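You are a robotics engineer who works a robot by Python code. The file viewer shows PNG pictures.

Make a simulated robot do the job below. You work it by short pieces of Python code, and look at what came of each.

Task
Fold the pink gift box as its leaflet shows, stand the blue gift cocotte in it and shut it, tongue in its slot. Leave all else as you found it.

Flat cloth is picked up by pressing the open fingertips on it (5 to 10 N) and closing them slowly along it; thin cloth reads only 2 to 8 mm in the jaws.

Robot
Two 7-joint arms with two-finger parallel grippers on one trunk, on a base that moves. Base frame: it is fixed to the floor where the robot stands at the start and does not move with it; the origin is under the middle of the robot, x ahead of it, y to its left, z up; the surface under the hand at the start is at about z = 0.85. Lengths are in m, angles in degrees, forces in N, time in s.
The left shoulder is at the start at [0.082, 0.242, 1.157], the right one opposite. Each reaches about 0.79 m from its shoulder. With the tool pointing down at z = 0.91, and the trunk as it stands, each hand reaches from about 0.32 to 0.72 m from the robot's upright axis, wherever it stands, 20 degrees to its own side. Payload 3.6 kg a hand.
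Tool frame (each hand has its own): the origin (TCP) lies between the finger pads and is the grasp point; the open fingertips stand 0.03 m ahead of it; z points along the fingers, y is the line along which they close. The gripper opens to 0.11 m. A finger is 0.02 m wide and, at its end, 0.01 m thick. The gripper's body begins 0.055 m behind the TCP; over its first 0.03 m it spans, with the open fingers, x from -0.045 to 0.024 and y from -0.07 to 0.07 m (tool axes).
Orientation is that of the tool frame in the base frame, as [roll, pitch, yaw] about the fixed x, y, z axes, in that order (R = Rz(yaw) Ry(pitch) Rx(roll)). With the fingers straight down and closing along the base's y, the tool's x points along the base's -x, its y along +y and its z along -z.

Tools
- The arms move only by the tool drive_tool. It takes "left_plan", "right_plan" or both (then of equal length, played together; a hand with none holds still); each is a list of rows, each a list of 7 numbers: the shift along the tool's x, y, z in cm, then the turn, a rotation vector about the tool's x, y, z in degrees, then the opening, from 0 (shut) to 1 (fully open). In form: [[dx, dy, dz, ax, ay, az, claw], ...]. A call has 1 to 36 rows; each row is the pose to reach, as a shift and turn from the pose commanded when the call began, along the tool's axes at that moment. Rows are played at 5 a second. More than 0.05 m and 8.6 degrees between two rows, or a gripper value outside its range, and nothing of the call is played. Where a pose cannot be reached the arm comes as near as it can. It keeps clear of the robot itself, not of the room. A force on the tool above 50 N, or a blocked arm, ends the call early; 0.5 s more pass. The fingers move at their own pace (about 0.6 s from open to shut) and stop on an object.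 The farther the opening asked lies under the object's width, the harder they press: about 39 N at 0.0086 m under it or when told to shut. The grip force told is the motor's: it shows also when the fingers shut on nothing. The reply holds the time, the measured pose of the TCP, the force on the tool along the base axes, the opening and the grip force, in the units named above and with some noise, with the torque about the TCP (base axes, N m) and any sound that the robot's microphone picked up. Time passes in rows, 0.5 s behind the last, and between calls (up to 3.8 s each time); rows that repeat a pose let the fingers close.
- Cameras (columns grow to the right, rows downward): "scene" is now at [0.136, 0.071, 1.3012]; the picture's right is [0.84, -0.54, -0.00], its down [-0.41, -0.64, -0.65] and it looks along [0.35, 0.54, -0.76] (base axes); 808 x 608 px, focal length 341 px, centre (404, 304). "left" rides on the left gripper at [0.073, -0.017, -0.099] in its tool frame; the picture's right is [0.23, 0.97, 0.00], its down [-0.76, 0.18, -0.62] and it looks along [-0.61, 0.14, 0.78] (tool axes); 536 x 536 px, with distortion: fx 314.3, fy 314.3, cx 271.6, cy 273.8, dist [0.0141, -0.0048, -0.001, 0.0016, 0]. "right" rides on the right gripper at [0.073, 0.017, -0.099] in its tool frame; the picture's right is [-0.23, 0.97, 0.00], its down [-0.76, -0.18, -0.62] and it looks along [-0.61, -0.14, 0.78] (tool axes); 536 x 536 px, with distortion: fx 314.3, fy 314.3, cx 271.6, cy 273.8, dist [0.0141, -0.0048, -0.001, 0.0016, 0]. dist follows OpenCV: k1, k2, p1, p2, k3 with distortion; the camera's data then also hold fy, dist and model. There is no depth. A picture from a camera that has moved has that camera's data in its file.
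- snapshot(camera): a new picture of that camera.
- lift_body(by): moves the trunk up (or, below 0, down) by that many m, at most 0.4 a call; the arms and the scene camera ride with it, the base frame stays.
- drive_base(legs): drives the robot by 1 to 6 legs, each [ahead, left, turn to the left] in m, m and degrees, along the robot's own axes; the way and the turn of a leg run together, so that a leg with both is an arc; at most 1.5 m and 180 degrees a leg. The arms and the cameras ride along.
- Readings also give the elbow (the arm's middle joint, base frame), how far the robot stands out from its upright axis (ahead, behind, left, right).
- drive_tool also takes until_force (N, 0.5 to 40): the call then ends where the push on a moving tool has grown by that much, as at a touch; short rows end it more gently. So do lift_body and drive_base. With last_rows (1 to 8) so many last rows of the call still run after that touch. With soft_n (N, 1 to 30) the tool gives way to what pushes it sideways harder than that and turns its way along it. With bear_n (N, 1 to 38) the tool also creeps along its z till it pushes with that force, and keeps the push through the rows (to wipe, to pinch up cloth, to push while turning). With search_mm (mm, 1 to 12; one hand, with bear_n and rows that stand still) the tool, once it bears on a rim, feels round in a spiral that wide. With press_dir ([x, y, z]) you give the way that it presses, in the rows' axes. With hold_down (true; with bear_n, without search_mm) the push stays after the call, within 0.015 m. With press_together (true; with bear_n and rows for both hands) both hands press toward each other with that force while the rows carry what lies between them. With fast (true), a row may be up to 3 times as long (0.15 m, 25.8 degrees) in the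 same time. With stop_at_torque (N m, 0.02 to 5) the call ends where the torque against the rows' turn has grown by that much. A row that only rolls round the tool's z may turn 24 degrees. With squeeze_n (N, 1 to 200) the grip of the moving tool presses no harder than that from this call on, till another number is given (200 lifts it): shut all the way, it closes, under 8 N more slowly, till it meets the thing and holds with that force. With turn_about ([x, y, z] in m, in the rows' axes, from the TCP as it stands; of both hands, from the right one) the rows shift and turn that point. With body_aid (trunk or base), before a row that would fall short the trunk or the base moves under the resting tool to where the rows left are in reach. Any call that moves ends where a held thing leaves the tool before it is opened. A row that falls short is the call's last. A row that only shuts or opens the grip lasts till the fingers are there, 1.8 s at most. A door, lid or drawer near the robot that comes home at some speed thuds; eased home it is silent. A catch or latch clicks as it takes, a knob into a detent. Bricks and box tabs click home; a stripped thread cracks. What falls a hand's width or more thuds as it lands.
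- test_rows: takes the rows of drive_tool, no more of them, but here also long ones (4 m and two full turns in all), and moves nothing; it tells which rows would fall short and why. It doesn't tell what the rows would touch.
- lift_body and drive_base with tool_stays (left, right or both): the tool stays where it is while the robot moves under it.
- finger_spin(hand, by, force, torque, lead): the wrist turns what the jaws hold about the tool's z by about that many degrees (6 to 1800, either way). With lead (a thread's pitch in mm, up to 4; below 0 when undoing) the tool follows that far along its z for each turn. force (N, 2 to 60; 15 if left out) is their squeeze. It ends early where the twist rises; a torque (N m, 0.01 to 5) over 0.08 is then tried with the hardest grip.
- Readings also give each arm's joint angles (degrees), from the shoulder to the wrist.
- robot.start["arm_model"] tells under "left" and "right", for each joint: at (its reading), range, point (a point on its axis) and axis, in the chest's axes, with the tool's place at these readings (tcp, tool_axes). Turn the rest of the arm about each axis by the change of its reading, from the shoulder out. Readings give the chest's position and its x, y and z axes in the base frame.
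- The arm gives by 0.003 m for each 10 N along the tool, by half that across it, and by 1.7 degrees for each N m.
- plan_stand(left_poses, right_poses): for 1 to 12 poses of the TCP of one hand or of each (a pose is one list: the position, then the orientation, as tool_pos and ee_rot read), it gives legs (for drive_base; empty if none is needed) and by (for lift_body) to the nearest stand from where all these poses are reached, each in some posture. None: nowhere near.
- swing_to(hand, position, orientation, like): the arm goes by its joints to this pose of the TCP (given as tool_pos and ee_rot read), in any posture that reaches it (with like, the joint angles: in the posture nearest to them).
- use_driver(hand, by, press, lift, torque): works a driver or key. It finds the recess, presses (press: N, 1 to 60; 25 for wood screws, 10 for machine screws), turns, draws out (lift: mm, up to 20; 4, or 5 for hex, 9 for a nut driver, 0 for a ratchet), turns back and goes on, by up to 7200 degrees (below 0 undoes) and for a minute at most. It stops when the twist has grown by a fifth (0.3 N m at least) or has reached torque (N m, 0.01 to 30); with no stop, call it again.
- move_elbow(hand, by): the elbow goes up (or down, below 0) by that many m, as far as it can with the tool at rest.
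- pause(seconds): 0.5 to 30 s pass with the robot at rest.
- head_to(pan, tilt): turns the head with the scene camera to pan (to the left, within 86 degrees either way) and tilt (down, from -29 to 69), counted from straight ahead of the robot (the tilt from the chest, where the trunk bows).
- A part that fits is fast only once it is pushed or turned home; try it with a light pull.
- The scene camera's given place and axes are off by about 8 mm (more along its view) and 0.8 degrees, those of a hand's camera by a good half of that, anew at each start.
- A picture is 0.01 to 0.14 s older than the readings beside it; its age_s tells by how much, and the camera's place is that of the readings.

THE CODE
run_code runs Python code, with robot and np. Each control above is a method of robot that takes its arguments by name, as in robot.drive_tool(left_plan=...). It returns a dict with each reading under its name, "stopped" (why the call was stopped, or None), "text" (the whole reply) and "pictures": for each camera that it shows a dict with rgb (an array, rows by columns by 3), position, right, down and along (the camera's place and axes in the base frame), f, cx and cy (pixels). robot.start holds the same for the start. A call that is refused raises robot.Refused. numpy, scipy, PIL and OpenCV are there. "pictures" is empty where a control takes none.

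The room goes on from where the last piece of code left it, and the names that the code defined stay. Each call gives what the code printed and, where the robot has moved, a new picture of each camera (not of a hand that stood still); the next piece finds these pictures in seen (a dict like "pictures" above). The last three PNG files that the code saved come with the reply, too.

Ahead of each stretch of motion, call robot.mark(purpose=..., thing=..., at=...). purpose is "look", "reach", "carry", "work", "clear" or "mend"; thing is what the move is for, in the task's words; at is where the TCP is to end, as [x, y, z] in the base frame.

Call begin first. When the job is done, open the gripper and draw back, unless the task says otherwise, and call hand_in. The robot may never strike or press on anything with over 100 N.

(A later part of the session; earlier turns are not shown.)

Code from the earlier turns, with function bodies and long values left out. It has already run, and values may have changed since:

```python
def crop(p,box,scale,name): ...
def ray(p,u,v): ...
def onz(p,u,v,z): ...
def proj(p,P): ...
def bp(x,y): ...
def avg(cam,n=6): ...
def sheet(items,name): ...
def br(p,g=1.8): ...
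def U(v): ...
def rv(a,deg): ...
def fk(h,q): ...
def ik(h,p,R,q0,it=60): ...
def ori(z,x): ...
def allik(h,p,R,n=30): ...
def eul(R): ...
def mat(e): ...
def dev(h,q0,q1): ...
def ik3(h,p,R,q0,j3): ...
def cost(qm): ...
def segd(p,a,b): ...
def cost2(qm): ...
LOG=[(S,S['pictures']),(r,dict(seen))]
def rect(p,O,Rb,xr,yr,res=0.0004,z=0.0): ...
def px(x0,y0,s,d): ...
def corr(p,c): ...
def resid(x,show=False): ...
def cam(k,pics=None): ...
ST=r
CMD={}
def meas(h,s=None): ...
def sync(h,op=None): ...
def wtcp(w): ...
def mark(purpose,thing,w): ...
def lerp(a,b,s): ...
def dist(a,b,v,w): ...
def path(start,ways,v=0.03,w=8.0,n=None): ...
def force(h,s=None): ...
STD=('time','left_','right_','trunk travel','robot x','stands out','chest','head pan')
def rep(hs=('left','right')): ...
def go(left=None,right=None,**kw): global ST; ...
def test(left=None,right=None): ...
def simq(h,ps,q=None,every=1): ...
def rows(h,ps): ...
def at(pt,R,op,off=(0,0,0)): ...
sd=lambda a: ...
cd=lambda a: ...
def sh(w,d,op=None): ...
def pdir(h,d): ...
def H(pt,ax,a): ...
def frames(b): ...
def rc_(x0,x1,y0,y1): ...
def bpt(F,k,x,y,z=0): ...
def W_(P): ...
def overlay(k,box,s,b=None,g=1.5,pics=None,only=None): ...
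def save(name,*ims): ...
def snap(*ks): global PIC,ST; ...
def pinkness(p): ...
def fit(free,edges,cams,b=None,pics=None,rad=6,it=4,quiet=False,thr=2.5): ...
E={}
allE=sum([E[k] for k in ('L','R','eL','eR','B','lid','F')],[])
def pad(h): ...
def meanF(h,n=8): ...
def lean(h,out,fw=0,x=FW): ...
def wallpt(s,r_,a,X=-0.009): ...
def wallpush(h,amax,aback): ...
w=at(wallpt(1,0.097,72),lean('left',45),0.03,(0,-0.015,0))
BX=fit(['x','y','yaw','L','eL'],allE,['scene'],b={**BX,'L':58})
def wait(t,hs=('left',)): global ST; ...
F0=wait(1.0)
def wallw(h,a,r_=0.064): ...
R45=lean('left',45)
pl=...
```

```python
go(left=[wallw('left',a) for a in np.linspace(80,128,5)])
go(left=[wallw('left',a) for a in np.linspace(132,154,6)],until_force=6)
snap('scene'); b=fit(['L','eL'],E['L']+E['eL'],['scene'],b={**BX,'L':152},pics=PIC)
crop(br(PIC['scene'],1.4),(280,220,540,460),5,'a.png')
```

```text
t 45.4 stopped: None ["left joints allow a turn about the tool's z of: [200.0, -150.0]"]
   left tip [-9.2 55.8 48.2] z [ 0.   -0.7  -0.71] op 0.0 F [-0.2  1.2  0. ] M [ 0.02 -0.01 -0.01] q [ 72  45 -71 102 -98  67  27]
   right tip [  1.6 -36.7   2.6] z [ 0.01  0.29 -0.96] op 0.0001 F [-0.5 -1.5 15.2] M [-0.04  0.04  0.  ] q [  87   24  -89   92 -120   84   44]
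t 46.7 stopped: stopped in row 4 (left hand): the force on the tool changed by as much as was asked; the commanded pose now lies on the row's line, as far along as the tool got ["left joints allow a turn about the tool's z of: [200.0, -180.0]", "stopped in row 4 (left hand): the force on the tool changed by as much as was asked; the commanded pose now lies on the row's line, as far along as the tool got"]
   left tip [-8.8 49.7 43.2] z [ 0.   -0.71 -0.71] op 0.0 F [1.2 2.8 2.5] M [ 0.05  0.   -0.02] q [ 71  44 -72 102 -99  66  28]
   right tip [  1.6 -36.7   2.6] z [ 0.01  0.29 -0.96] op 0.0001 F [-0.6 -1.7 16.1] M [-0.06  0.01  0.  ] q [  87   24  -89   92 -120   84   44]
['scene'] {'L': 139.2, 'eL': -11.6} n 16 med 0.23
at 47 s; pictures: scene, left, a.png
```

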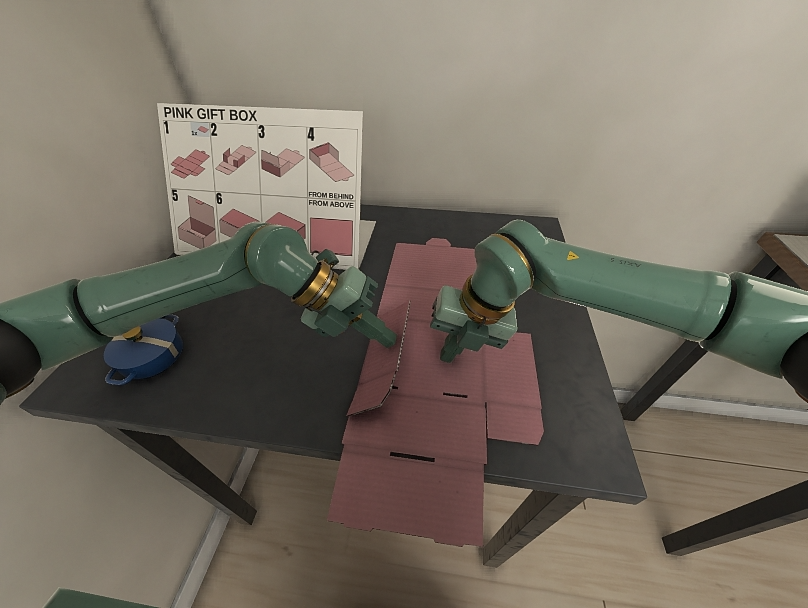

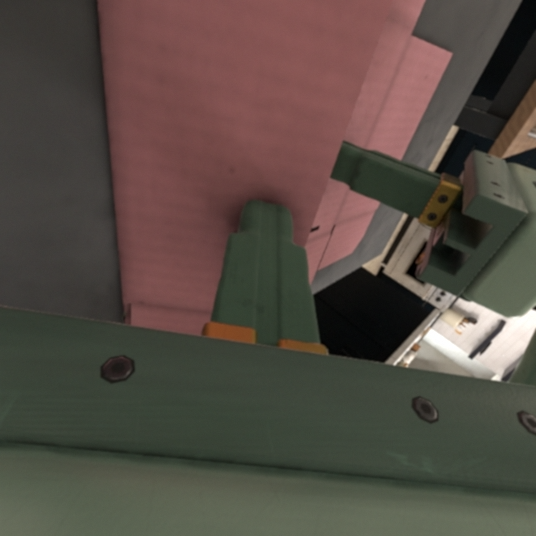

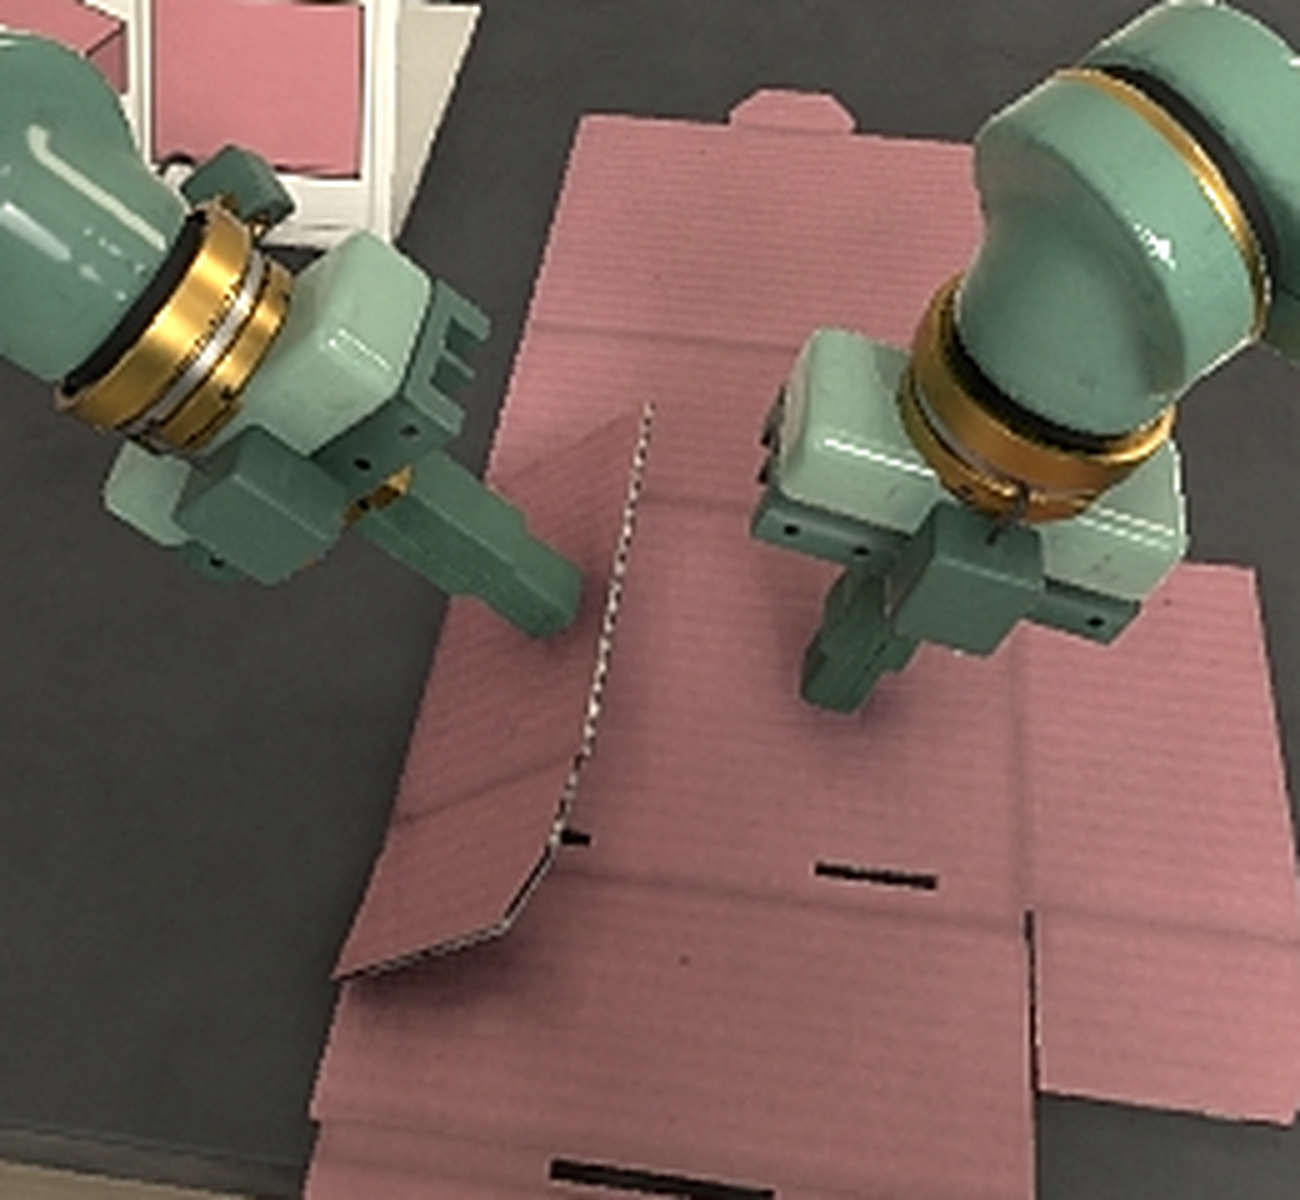

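```python
wait(8.0)
def wl(h,a,X,r_=0.064):
    w=wallw(h,a,r_); w[0][0]=X; return w
pl=[wl('left',a,X,r_) for a,X,r_ in ((122,-.009,.064),(108,-.009,.064),(94,-.009,.064),(80,-.009,.064),(66,-.025,.062),(60,-.05,.058),(58,-.075,.054))]
mark('reach','pink gift box: left ear',pl[-1])
go(left=pl)
snap('scene')
for a in (72,80,88): b=fit(['L','eL'],E['L']+E['eL'],['scene'],b={**BX,'L':a},pics=PIC)
```

```text
t 54.7 [('left', array([1.2, 2. , 2. ]))] []
t 56.6 stopped: None ["left joints allow a turn about the tool's z of: [190.0, -150.0]"]
   left tip [-76.  130.4  38.4] z [-0.   -0.71 -0.71] op 0.0 F [0.4 0.3 0.6] M [-0.02  0.01  0.02] q [ 64  63 -68 116 -92  64  21]
   right tip [  1.6 -36.7   2.6] z [ 0.01  0.29 -0.96] op 0.0001 F [-1.1 -0.7 16.1] M [-0.04 -0.01  0.  ] q [  87   24  -89   92 -120   84   44]
['scene'] {'L': 80.0, 'eL': -0.7} n 68 med 0.47
['scene'] {'L': 80.2, 'eL': -0.9} n 68 med 0.51
['scene'] {'L': 80.0, 'eL': -0.7} n 68 med 0.51
at 57 s; pictures: scene, left
```

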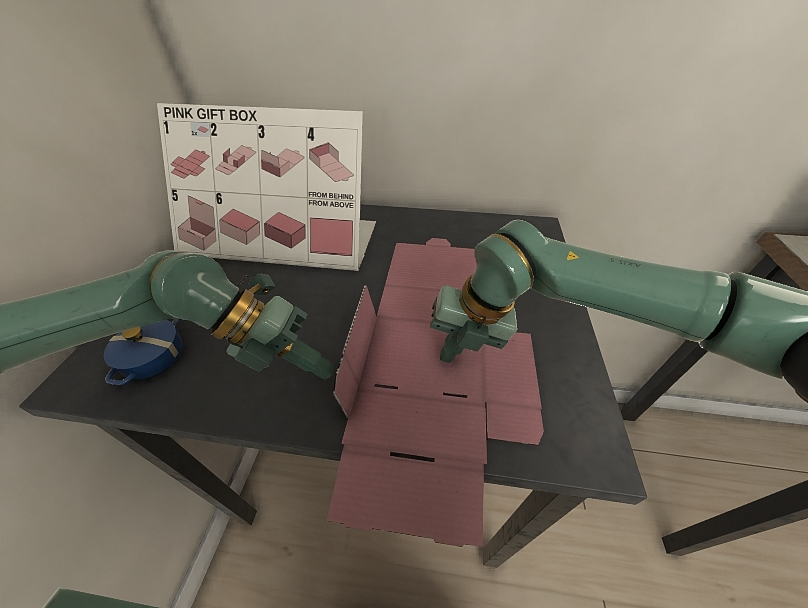

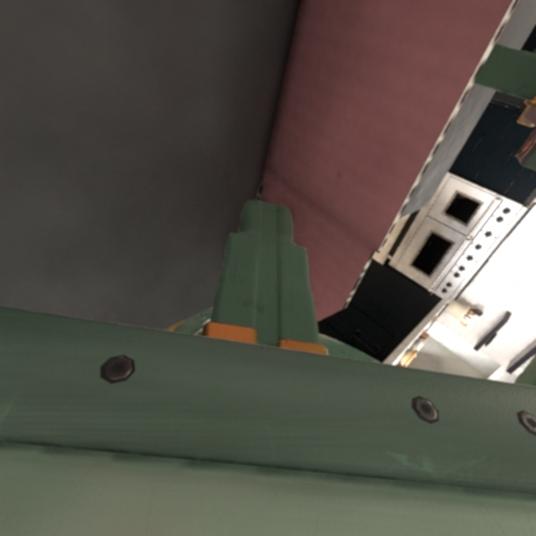

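```python
BX['L']=80; BX['eL']=0
crop(PIC['scene'],(150,95,370,275),6.5,'b.png')
TIPC=np.array([[a*.0094,b_*.009,0] for a in (1,-1) for b_ in (1,-1)])
def earw(h,phi,R,wall=82,hh=28,rA=48,gap=0.0):
    s=1 if h=='left' else -1; k='L' if s>0 else 'R'; F=frames({**BX,k:wall,'e'+k:phi})
    n=-F['e'+k][:3,2]; A=np.array([.0094,s*.009,0]); B=np.array([.0094,-s*.009,0])
    c,r_=(A,rA) if (R@A)@n<=(R@B)@n else (B,rA-17)
    return (bpt(F,'e'+k,-71.3-r_,s*(96+hh),-1.6)+gap*n-R@c,R,0.0)
Re=lean('left',20,22)
ws=[earw('left',a,Re) for a in np.linspace(0,138,11)]
pl=path(CMD['left'],[earw('left',0,Re,gap=0.012)],v=0.02)+ws
simq('left',pl,every=3); test(left=pl)
```

```text
0 [-86. 129.  36.] [  65.   65.  -71.  123. -103.   61.   33.] el [-0.28  0.49  0.23] 
3 [-117.  122.   23.] [  69.   62.  -80.  141. -147.   74.   64.] el [-0.27  0.49  0.22] 
4 [-128.  119.   19.] [  72.   59.  -86.  143. -161.   84.   70.] el [-0.25  0.48  0.22] ERR 0.022
5 [-128.  107.   21.] [  74.   56.  -89.  143. -162.   86.   72.] el [-0.24  0.47  0.22] ERR 0.020
6 [-127.   96.   22.] [  77.   53.  -91.  143. -163.   86.   75.] el [-0.22  0.45  0.22] ERR 0.015
7 [-123.   85.   24.] [  80.   50.  -93.  143. -162.   87.   77.] el [-0.21  0.44  0.23] ERR 0.006
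9 [-108.   68.   26.] [  85.   45.  -97.  140. -160.   85.   80.] el [-0.19  0.43  0.24] 
12 [-77.  59.  31.] [  90.   43.  -99.  134. -153.   79.   81.] el [-0.17  0.41  0.26] 
15 [-57.  68.  30.] [  92.   44. -101.  131. -149.   74.   79.] el [-0.18  0.42  0.27] 
left hand would fall short: row 5, 6, 7 (row 5: joint 4 at its end (1 is at the shoulder); short by 0.006 m and 3.0 degrees; another posture of the arm reaches the last pose; with body_aid the robot looks for a place from which the rows are in reach)
at 57 s; pictures: scene, b.png
```

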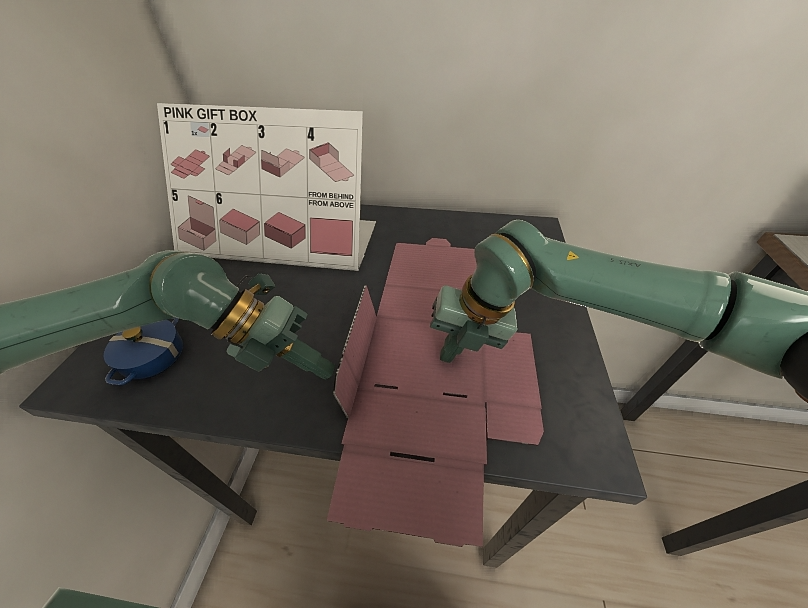

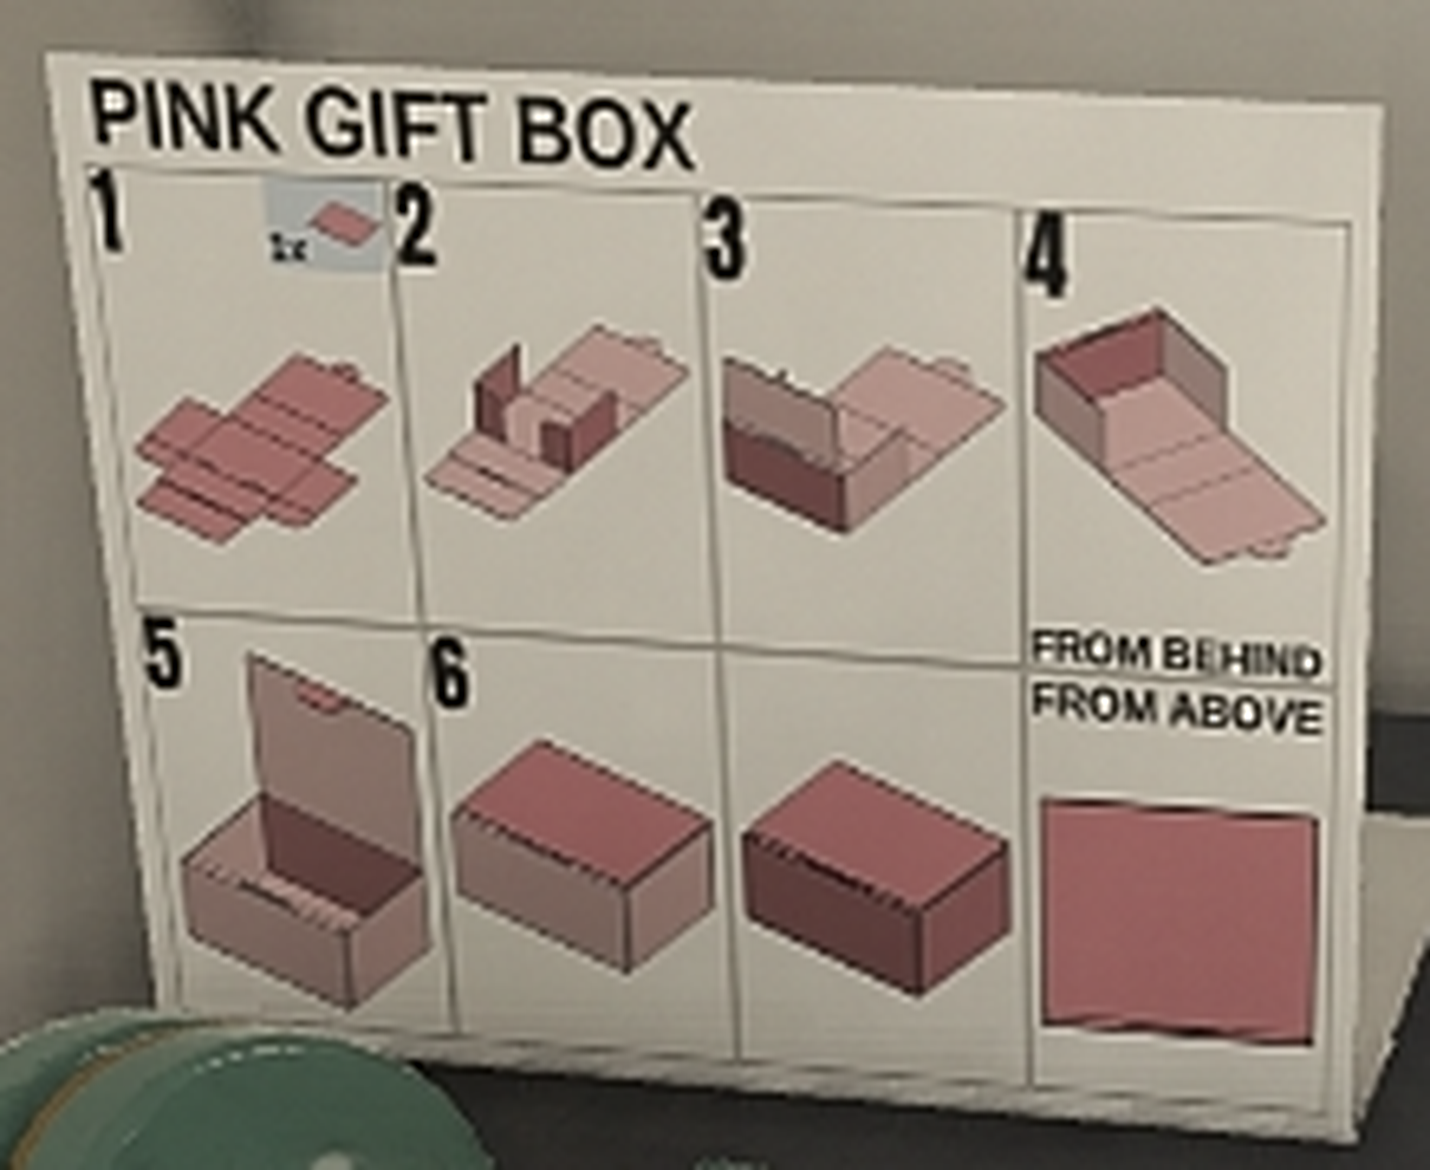

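```python
def earR(h,a): s=min(1,max(0,a/120)); return lean(h,32-17*s,22*s)
def ok(left=None,right=None):
    t=robot.test_rows(**{h+'_plan':rows(h,p) for h,p in (('left',left),('right',right)) if p is not None})['text']
    if 'every row is in reach' not in t: print(t); return False
    return True
ws=[earw('left',a,earR('left',a)) for a in np.linspace(0,138,11)]
pl=path(CMD['left'],[earw('left',0,earR('left',0),gap=0.012)],v=0.02)+ws
if ok(left=pl):
    mark('work','pink gift box: fold the left ear in',pl[-1]); go(left=pl)
    snap(); save('a.png',overlay('scene',(280,280,460,450),5,b={**BX,'eL':135},pics=PIC),overlay('left',(0,0,536,380),2,b={**BX,'eL':135},pics=PIC))
```

```text
t 59.8 stopped: None ["left joints allow a turn about the tool's z of: [300.0, -120.0]"]
   left tip [-58.   66.9  28.7] z [ 0.37 -0.24 -0.9 ] op 0.0 F [-1.   0.1  0.2] M [-0.05  0.05 -0.01] q [  81   41  -87  129 -156   91   66]
   right tip [  1.6 -36.7   2.6] z [ 0.01  0.29 -0.96] op 0.0001 F [ 0.3 -1.3 16.6] M [-0.   -0.01  0.02] q [  87   24  -89   92 -120   84   44]
at 60 s; pictures: scene, left, a.png
```

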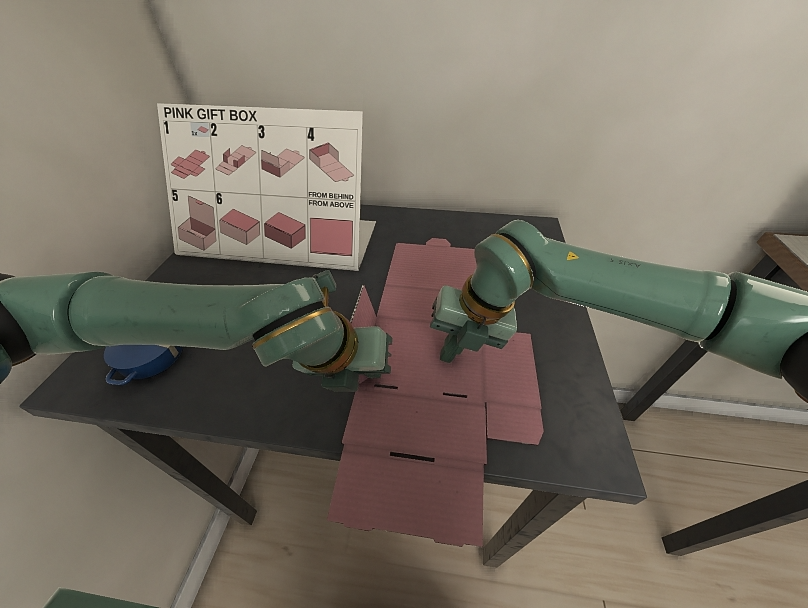

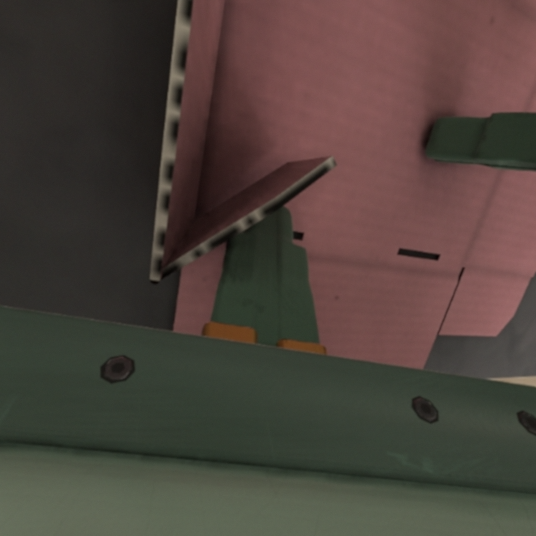

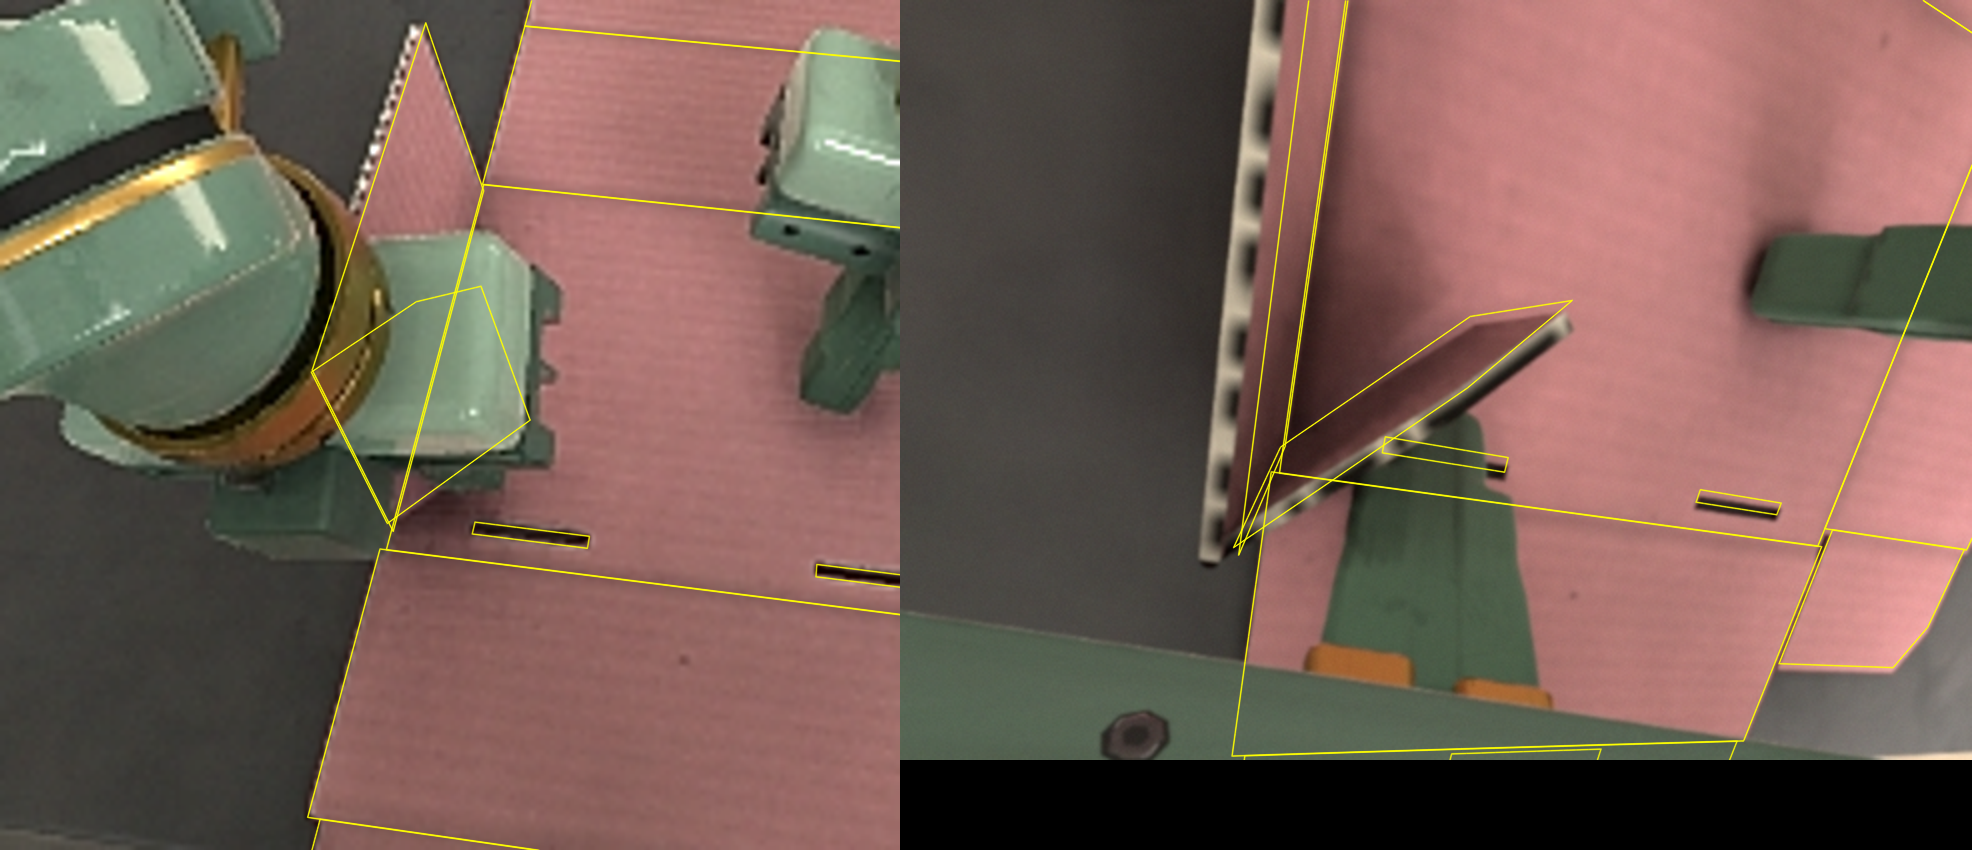

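```python
wait(20.0)
Rh=lean('left',0,-13); hold=(np.array([0.048,0.030,0.007]),Rh,0.0)
wsl=[earw('left',a,earR('left',a),hh=hh) for a,hh in ((115,30),(92,32),(68,42))]
wsl+=[(np.array([-.095,.062,.085]),lean('left',15,8),0),(np.array([-.075,.052,.112]),lean('left',10,2),0),(np.array([-.02,.04,.105]),lean('left',5,-5),0),(np.array([.035,.032,.055]),lean('left',1,-11),0),hold]
pl=path(CMD['left'],wsl,v=0.02)
RR_=lean('right',2.3); OP=0.11
hr=at((-0.012,-0.1845,0.003),RR_,OP,(0,OP/2,0))
sync('right')
pr=[CMD['right']]*3+path(CMD['right'],[(np.array([0,-.05,.02]),lean('right',14),0.02),(np.array([-.008,-.115,.022]),lean('right',6),0.1),sh(hr,[0,0,.008])],n=6)+path(sh(hr,[0,0,.008]),[hr],n=len(pl)-9)
print(len(pl),len(pr))
if ok(left=pl,right=pr):
    mark('reach','pink gift box: floor and right side wall',hr); go(left=pl,right=pr); print(pad('right'))
    snap('scene'); b=fit(['x','y','yaw','L','eL'],allE,['scene'],b={**BX,'L':79,'eL':80},pics=PIC)
    save('a.png',overlay('scene',(300,260,560,460),5,b=b,pics=PIC))
```

```text
t 79.8 [('left', array([-1.41,  0.23,  0.7 ]))] []
16 16
t 83.5 stopped: None ["left joints allow a turn about the tool's z of: [180.0, -170.0]", "right joints allow a turn about the tool's z of: [150.0, -220.0]"]
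   left tip [46.6 30.9  5.6] z [-0.23 -0.   -0.97] op 0.0 F [-0.2  0.6 -0.2] M [-0.01  0.    0.  ] q [  93    6  -95   55 -117  109   14]
   right tip [ -12.7 -128.8    1.3] z [-0.    0.03 -1.  ] op 0.11 F [ 0.1  1.4 10.8] M [-0.6  -0.02  0.03] q [  94   30  -98   99 -124   94   42]
[-0.0127 -0.1837 -0.0001]
['scene'] {'x': -4.2, 'y': -4.3, 'yaw': 1.7, 'L': 84.6, 'eL': 87.1} n 108 med 0.27
at 83 s; pictures: scene, right, left, a.png
```

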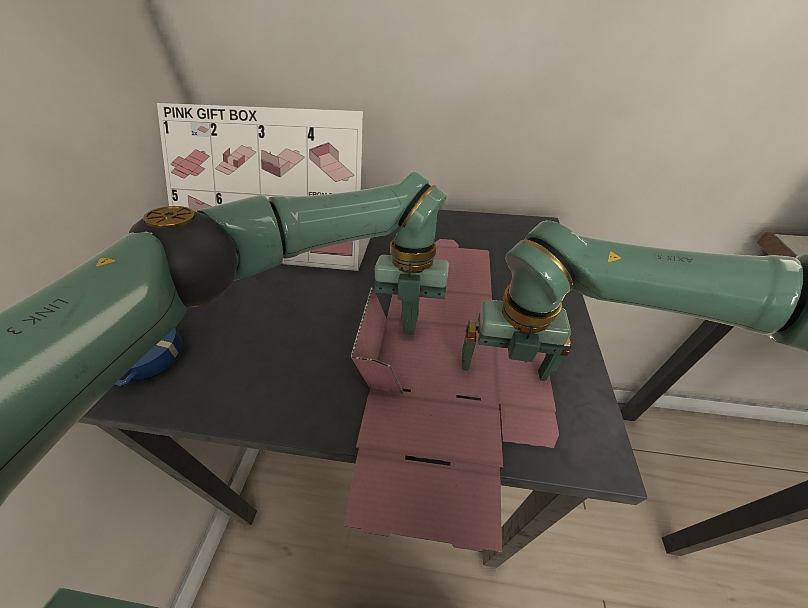

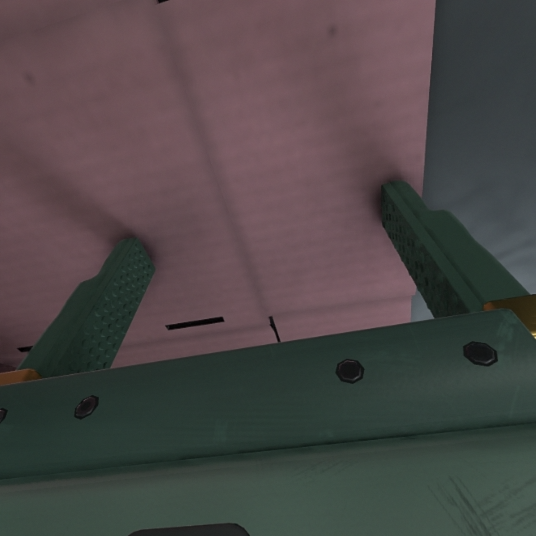

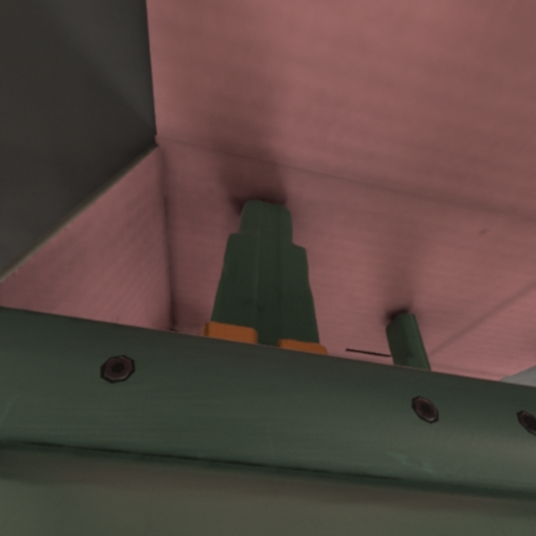

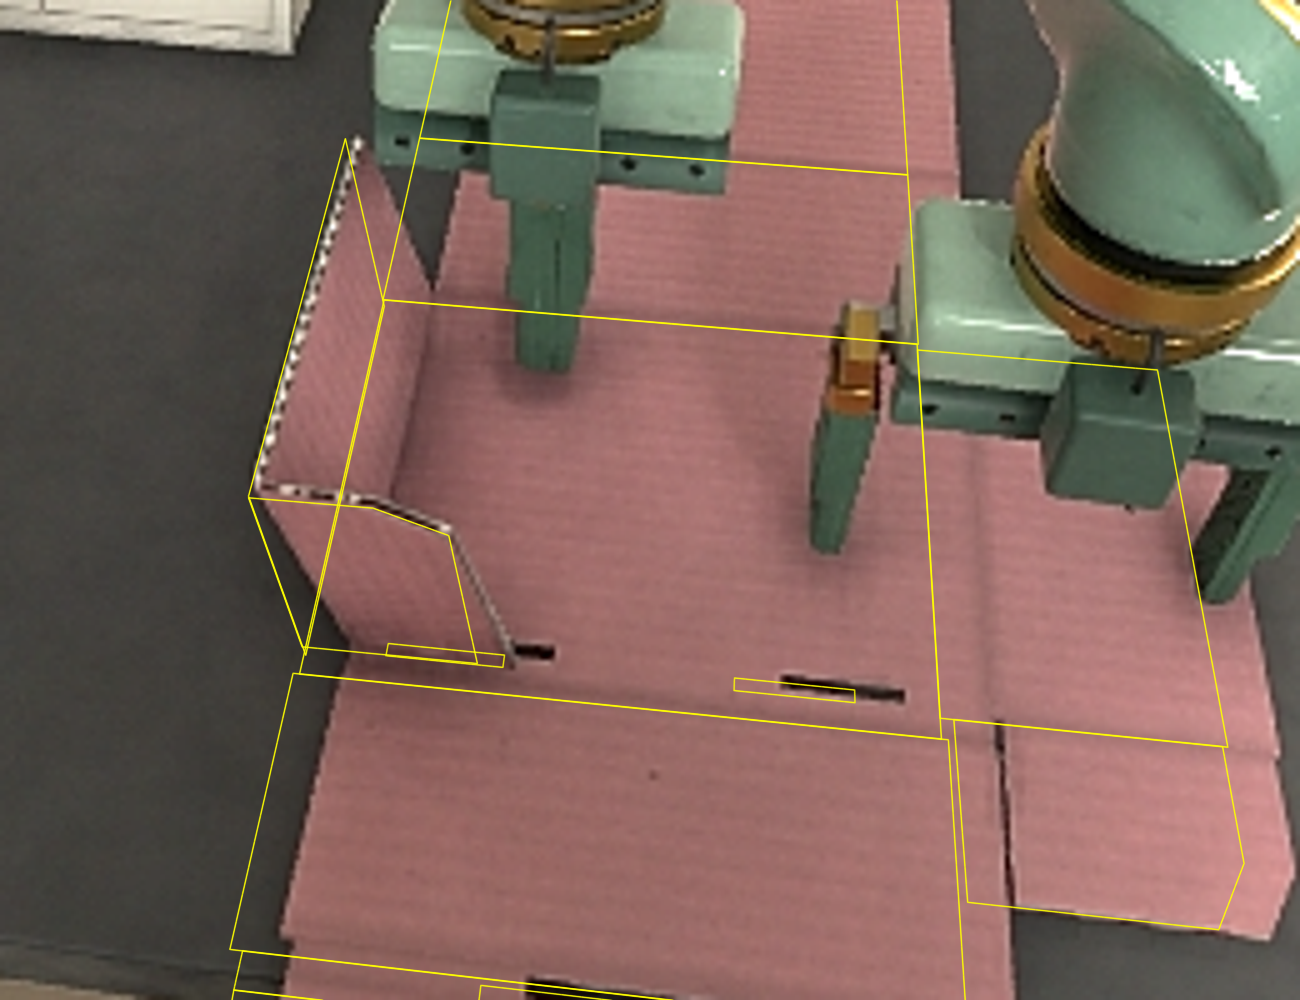

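```python
flatE=sum([E[k] for k in ('R','eR','B','lid','F')],[])
b=fit(['x','y','yaw'],flatE,['scene'],b={**BX,'y':-19,'x':0})
b=fit(['L','eL'],E['L']+E['eL'],['scene'],b={**b,'L':76,'eL':84}); BX=b
save('a.png',overlay('scene',(330,260,580,460),5,b=b),overlay('right',(0,0,536,380),1.5,b=b))
```

```text
['scene'] {'x': -1.1, 'y': -20.4, 'yaw': 0.4} n 115 med 0.01
['scene'] {'L': 74.0, 'eL': 77.6} n 68 med 0.26
at 83 s; pictures: none, as the robot has not moved
```

```python
p,R_,o=meas('right'); CMD['right']=(p+[0,0,-0.0035],CMD['right'][1],0.11)
hr=at((-0.012,-0.2055,0.005),RR_,OP,(0,OP/2,0))
pr=[sh(CMD['right'],[0,0,.008]),sh(CMD['right'],[0,-.001,.013]),sh(hr,[0,.012,.004]),sh(hr,[0,.003,.002]),hr]
hold=(np.array([0.047,0.012,0.006]),Rh,0.0)
pl=path(CMD['left'],[hold],n=5)
mark('mend','pink gift box: right side wall edge',hr)
go(left=pl,right=pr); print(pad('right'),CMD['right'][0]-meas('right')[0],CMD['left'][0]-meas('left')[0])
sync('right',0.11)
mark('work','pink gift box: hold its floor down',sh(hold,[0,0,-.004]))
go(left=[CMD['left']]*5,bear_n=20,hold_down=True,press_dir=pdir('left',(0,0,-1)))
snap()
b=fit(['x','y','yaw'],flatE,['scene'],pics=PIC); BX=fit(['L','eL'],E['L']+E['eL'],['scene'],b=b,pics=PIC)
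save('c.png',overlay('scene',(330,260,580,460),4,pics=PIC),overlay('right',(0,0,536,380),1.5,pics=PIC))
```

```text
t 85.7 stopped: None ["left joints allow a turn about the tool's z of: [190.0, -170.0]", "right joints allow a turn about the tool's z of: [160.0, -220.0]"]
   left tip [46.  12.6  5.5] z [-0.23  0.   -0.97] op 0.0 F [ 0.2  0.2 -0.4] M [-0.03  0.    0.  ] q [  93    3  -95   53 -117  109   14]
   right tip [ -11.9 -150.5    7.1] z [-0.    0.04 -1.  ] op 0.11 F [-0.3  0.1 -0.4] M [ 0.01  0.03 -0.01] q [  95   34  -98  101 -123   94   39]
[-0.0119 -0.2054  0.0047] [-0.0001 -0.0001  0.0001] [ 0.001  -0.0006  0.0005]
t 86.9 stopped: None ["left joints allow a turn about the tool's z of: [190.0, -170.0]"]
   left tip [46.1 12.7  3.4] z [-0.22  0.   -0.98] op 0.0 F [-0.6  3.1 19.8] M [ 0.11 -0.01 -0.03] q [  92    3  -96   52 -117  108   14]
   right tip [ -13.6 -150.4    8. ] z [-0.01  0.04 -1.  ] op 0.11 F [-0.1 -0.4  0.6] M [ 0.02 -0.01  0.01] q [  95   34  -98  101 -123   94   39]
['scene'] {'x': -1.3, 'y': -21.4, 'yaw': 0.4} n 131 med 0.01
['scene'] {'L': 74.0, 'eL': 77.8} n 68 med 0.26
at 87 s; pictures: scene, right, left, c.png
```

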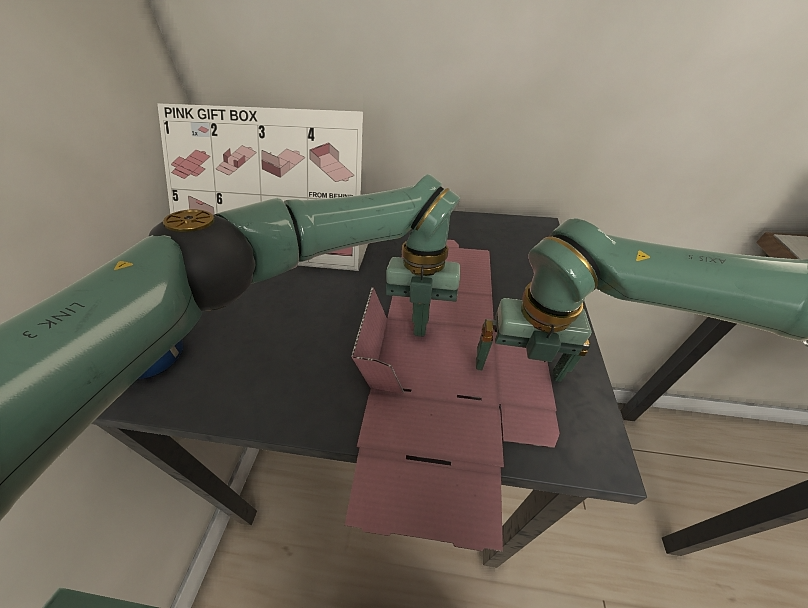

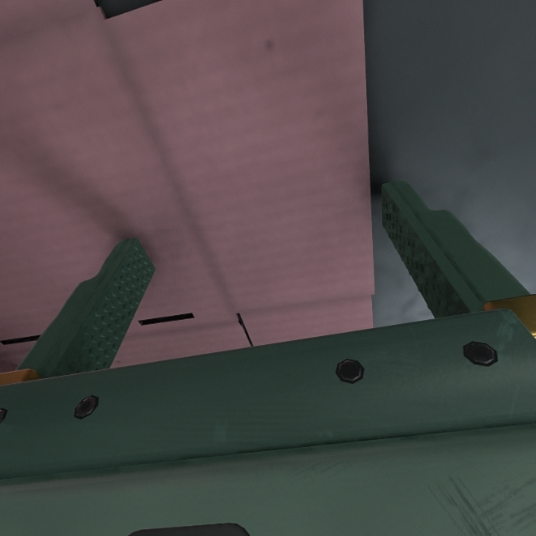

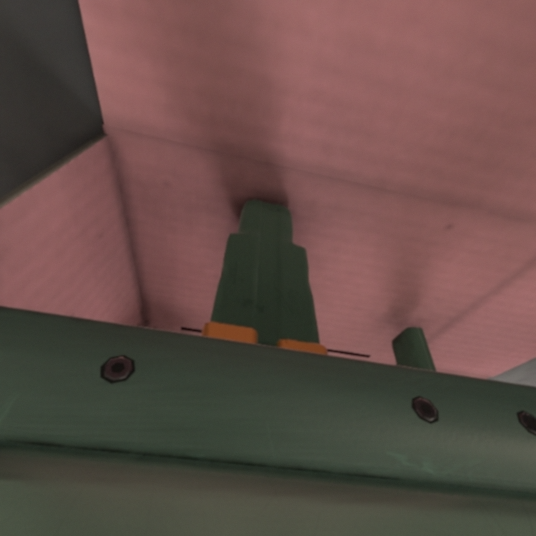

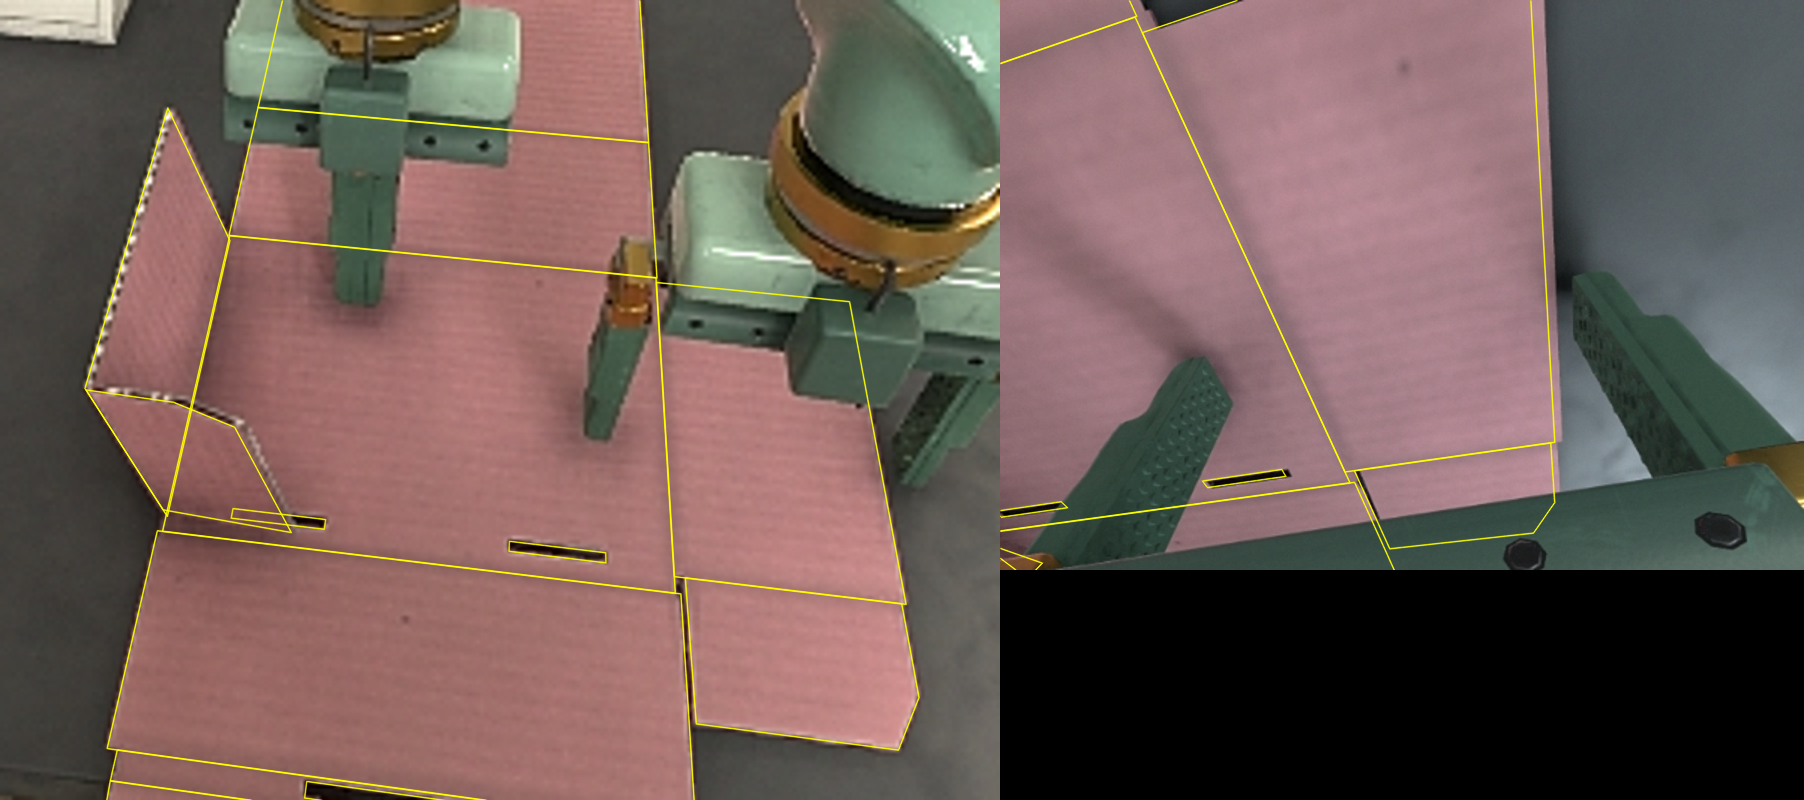

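```python
E['slots']=[('base',(x_,35*s),(x_,71*s)) for s in (1,-1) for x_ in (-69,-64.8)]
print([(i,L[0]['time'],list(L[1])) for i,L in enumerate(LOG)])
i60=[i for i,L in enumerate(LOG) if abs(L[0]['time']-59.8)<.1 and 'right' in L[1]][-1]; i25=[i for i,L in enumerate(LOG) if abs(L[0]['time']-25.5)<.1][-1]; i87=len(LOG)-1
crop(br(LOG[i25][1]['left'],1.6),(100,0,536,380),3,'a.png'); crop(br(LOG[i87][1]['right'],1.6),(0,0,436,380),3,'b.png'); crop(br(LOG[i60][1]['left'],1.6),(100,0,536,380),3,'c.png')
```

```text
[(0, 0.0, ['scene', 'right', 'left']), (1, 5.8, ['scene', 'right', 'left']), (2, 9.0, ['scene', 'right', 'left']), (3, 25.5, ['left']), (4, 33.1, ['scene']), (5, 34.9, ['scene']), (6, 41.7, ['scene']), (7, 43.0, ['scene']), (8, 44.0, ['scene']), (9, 46.7, ['scene']), (10, 56.6, ['scene']), (11, 59.8, ['scene', 'left', 'right']), (12, 83.5, ['scene']), (13, 86.9, ['scene', 'left', 'right'])]
at 87 s; pictures: a.png, b.png, c.png
```

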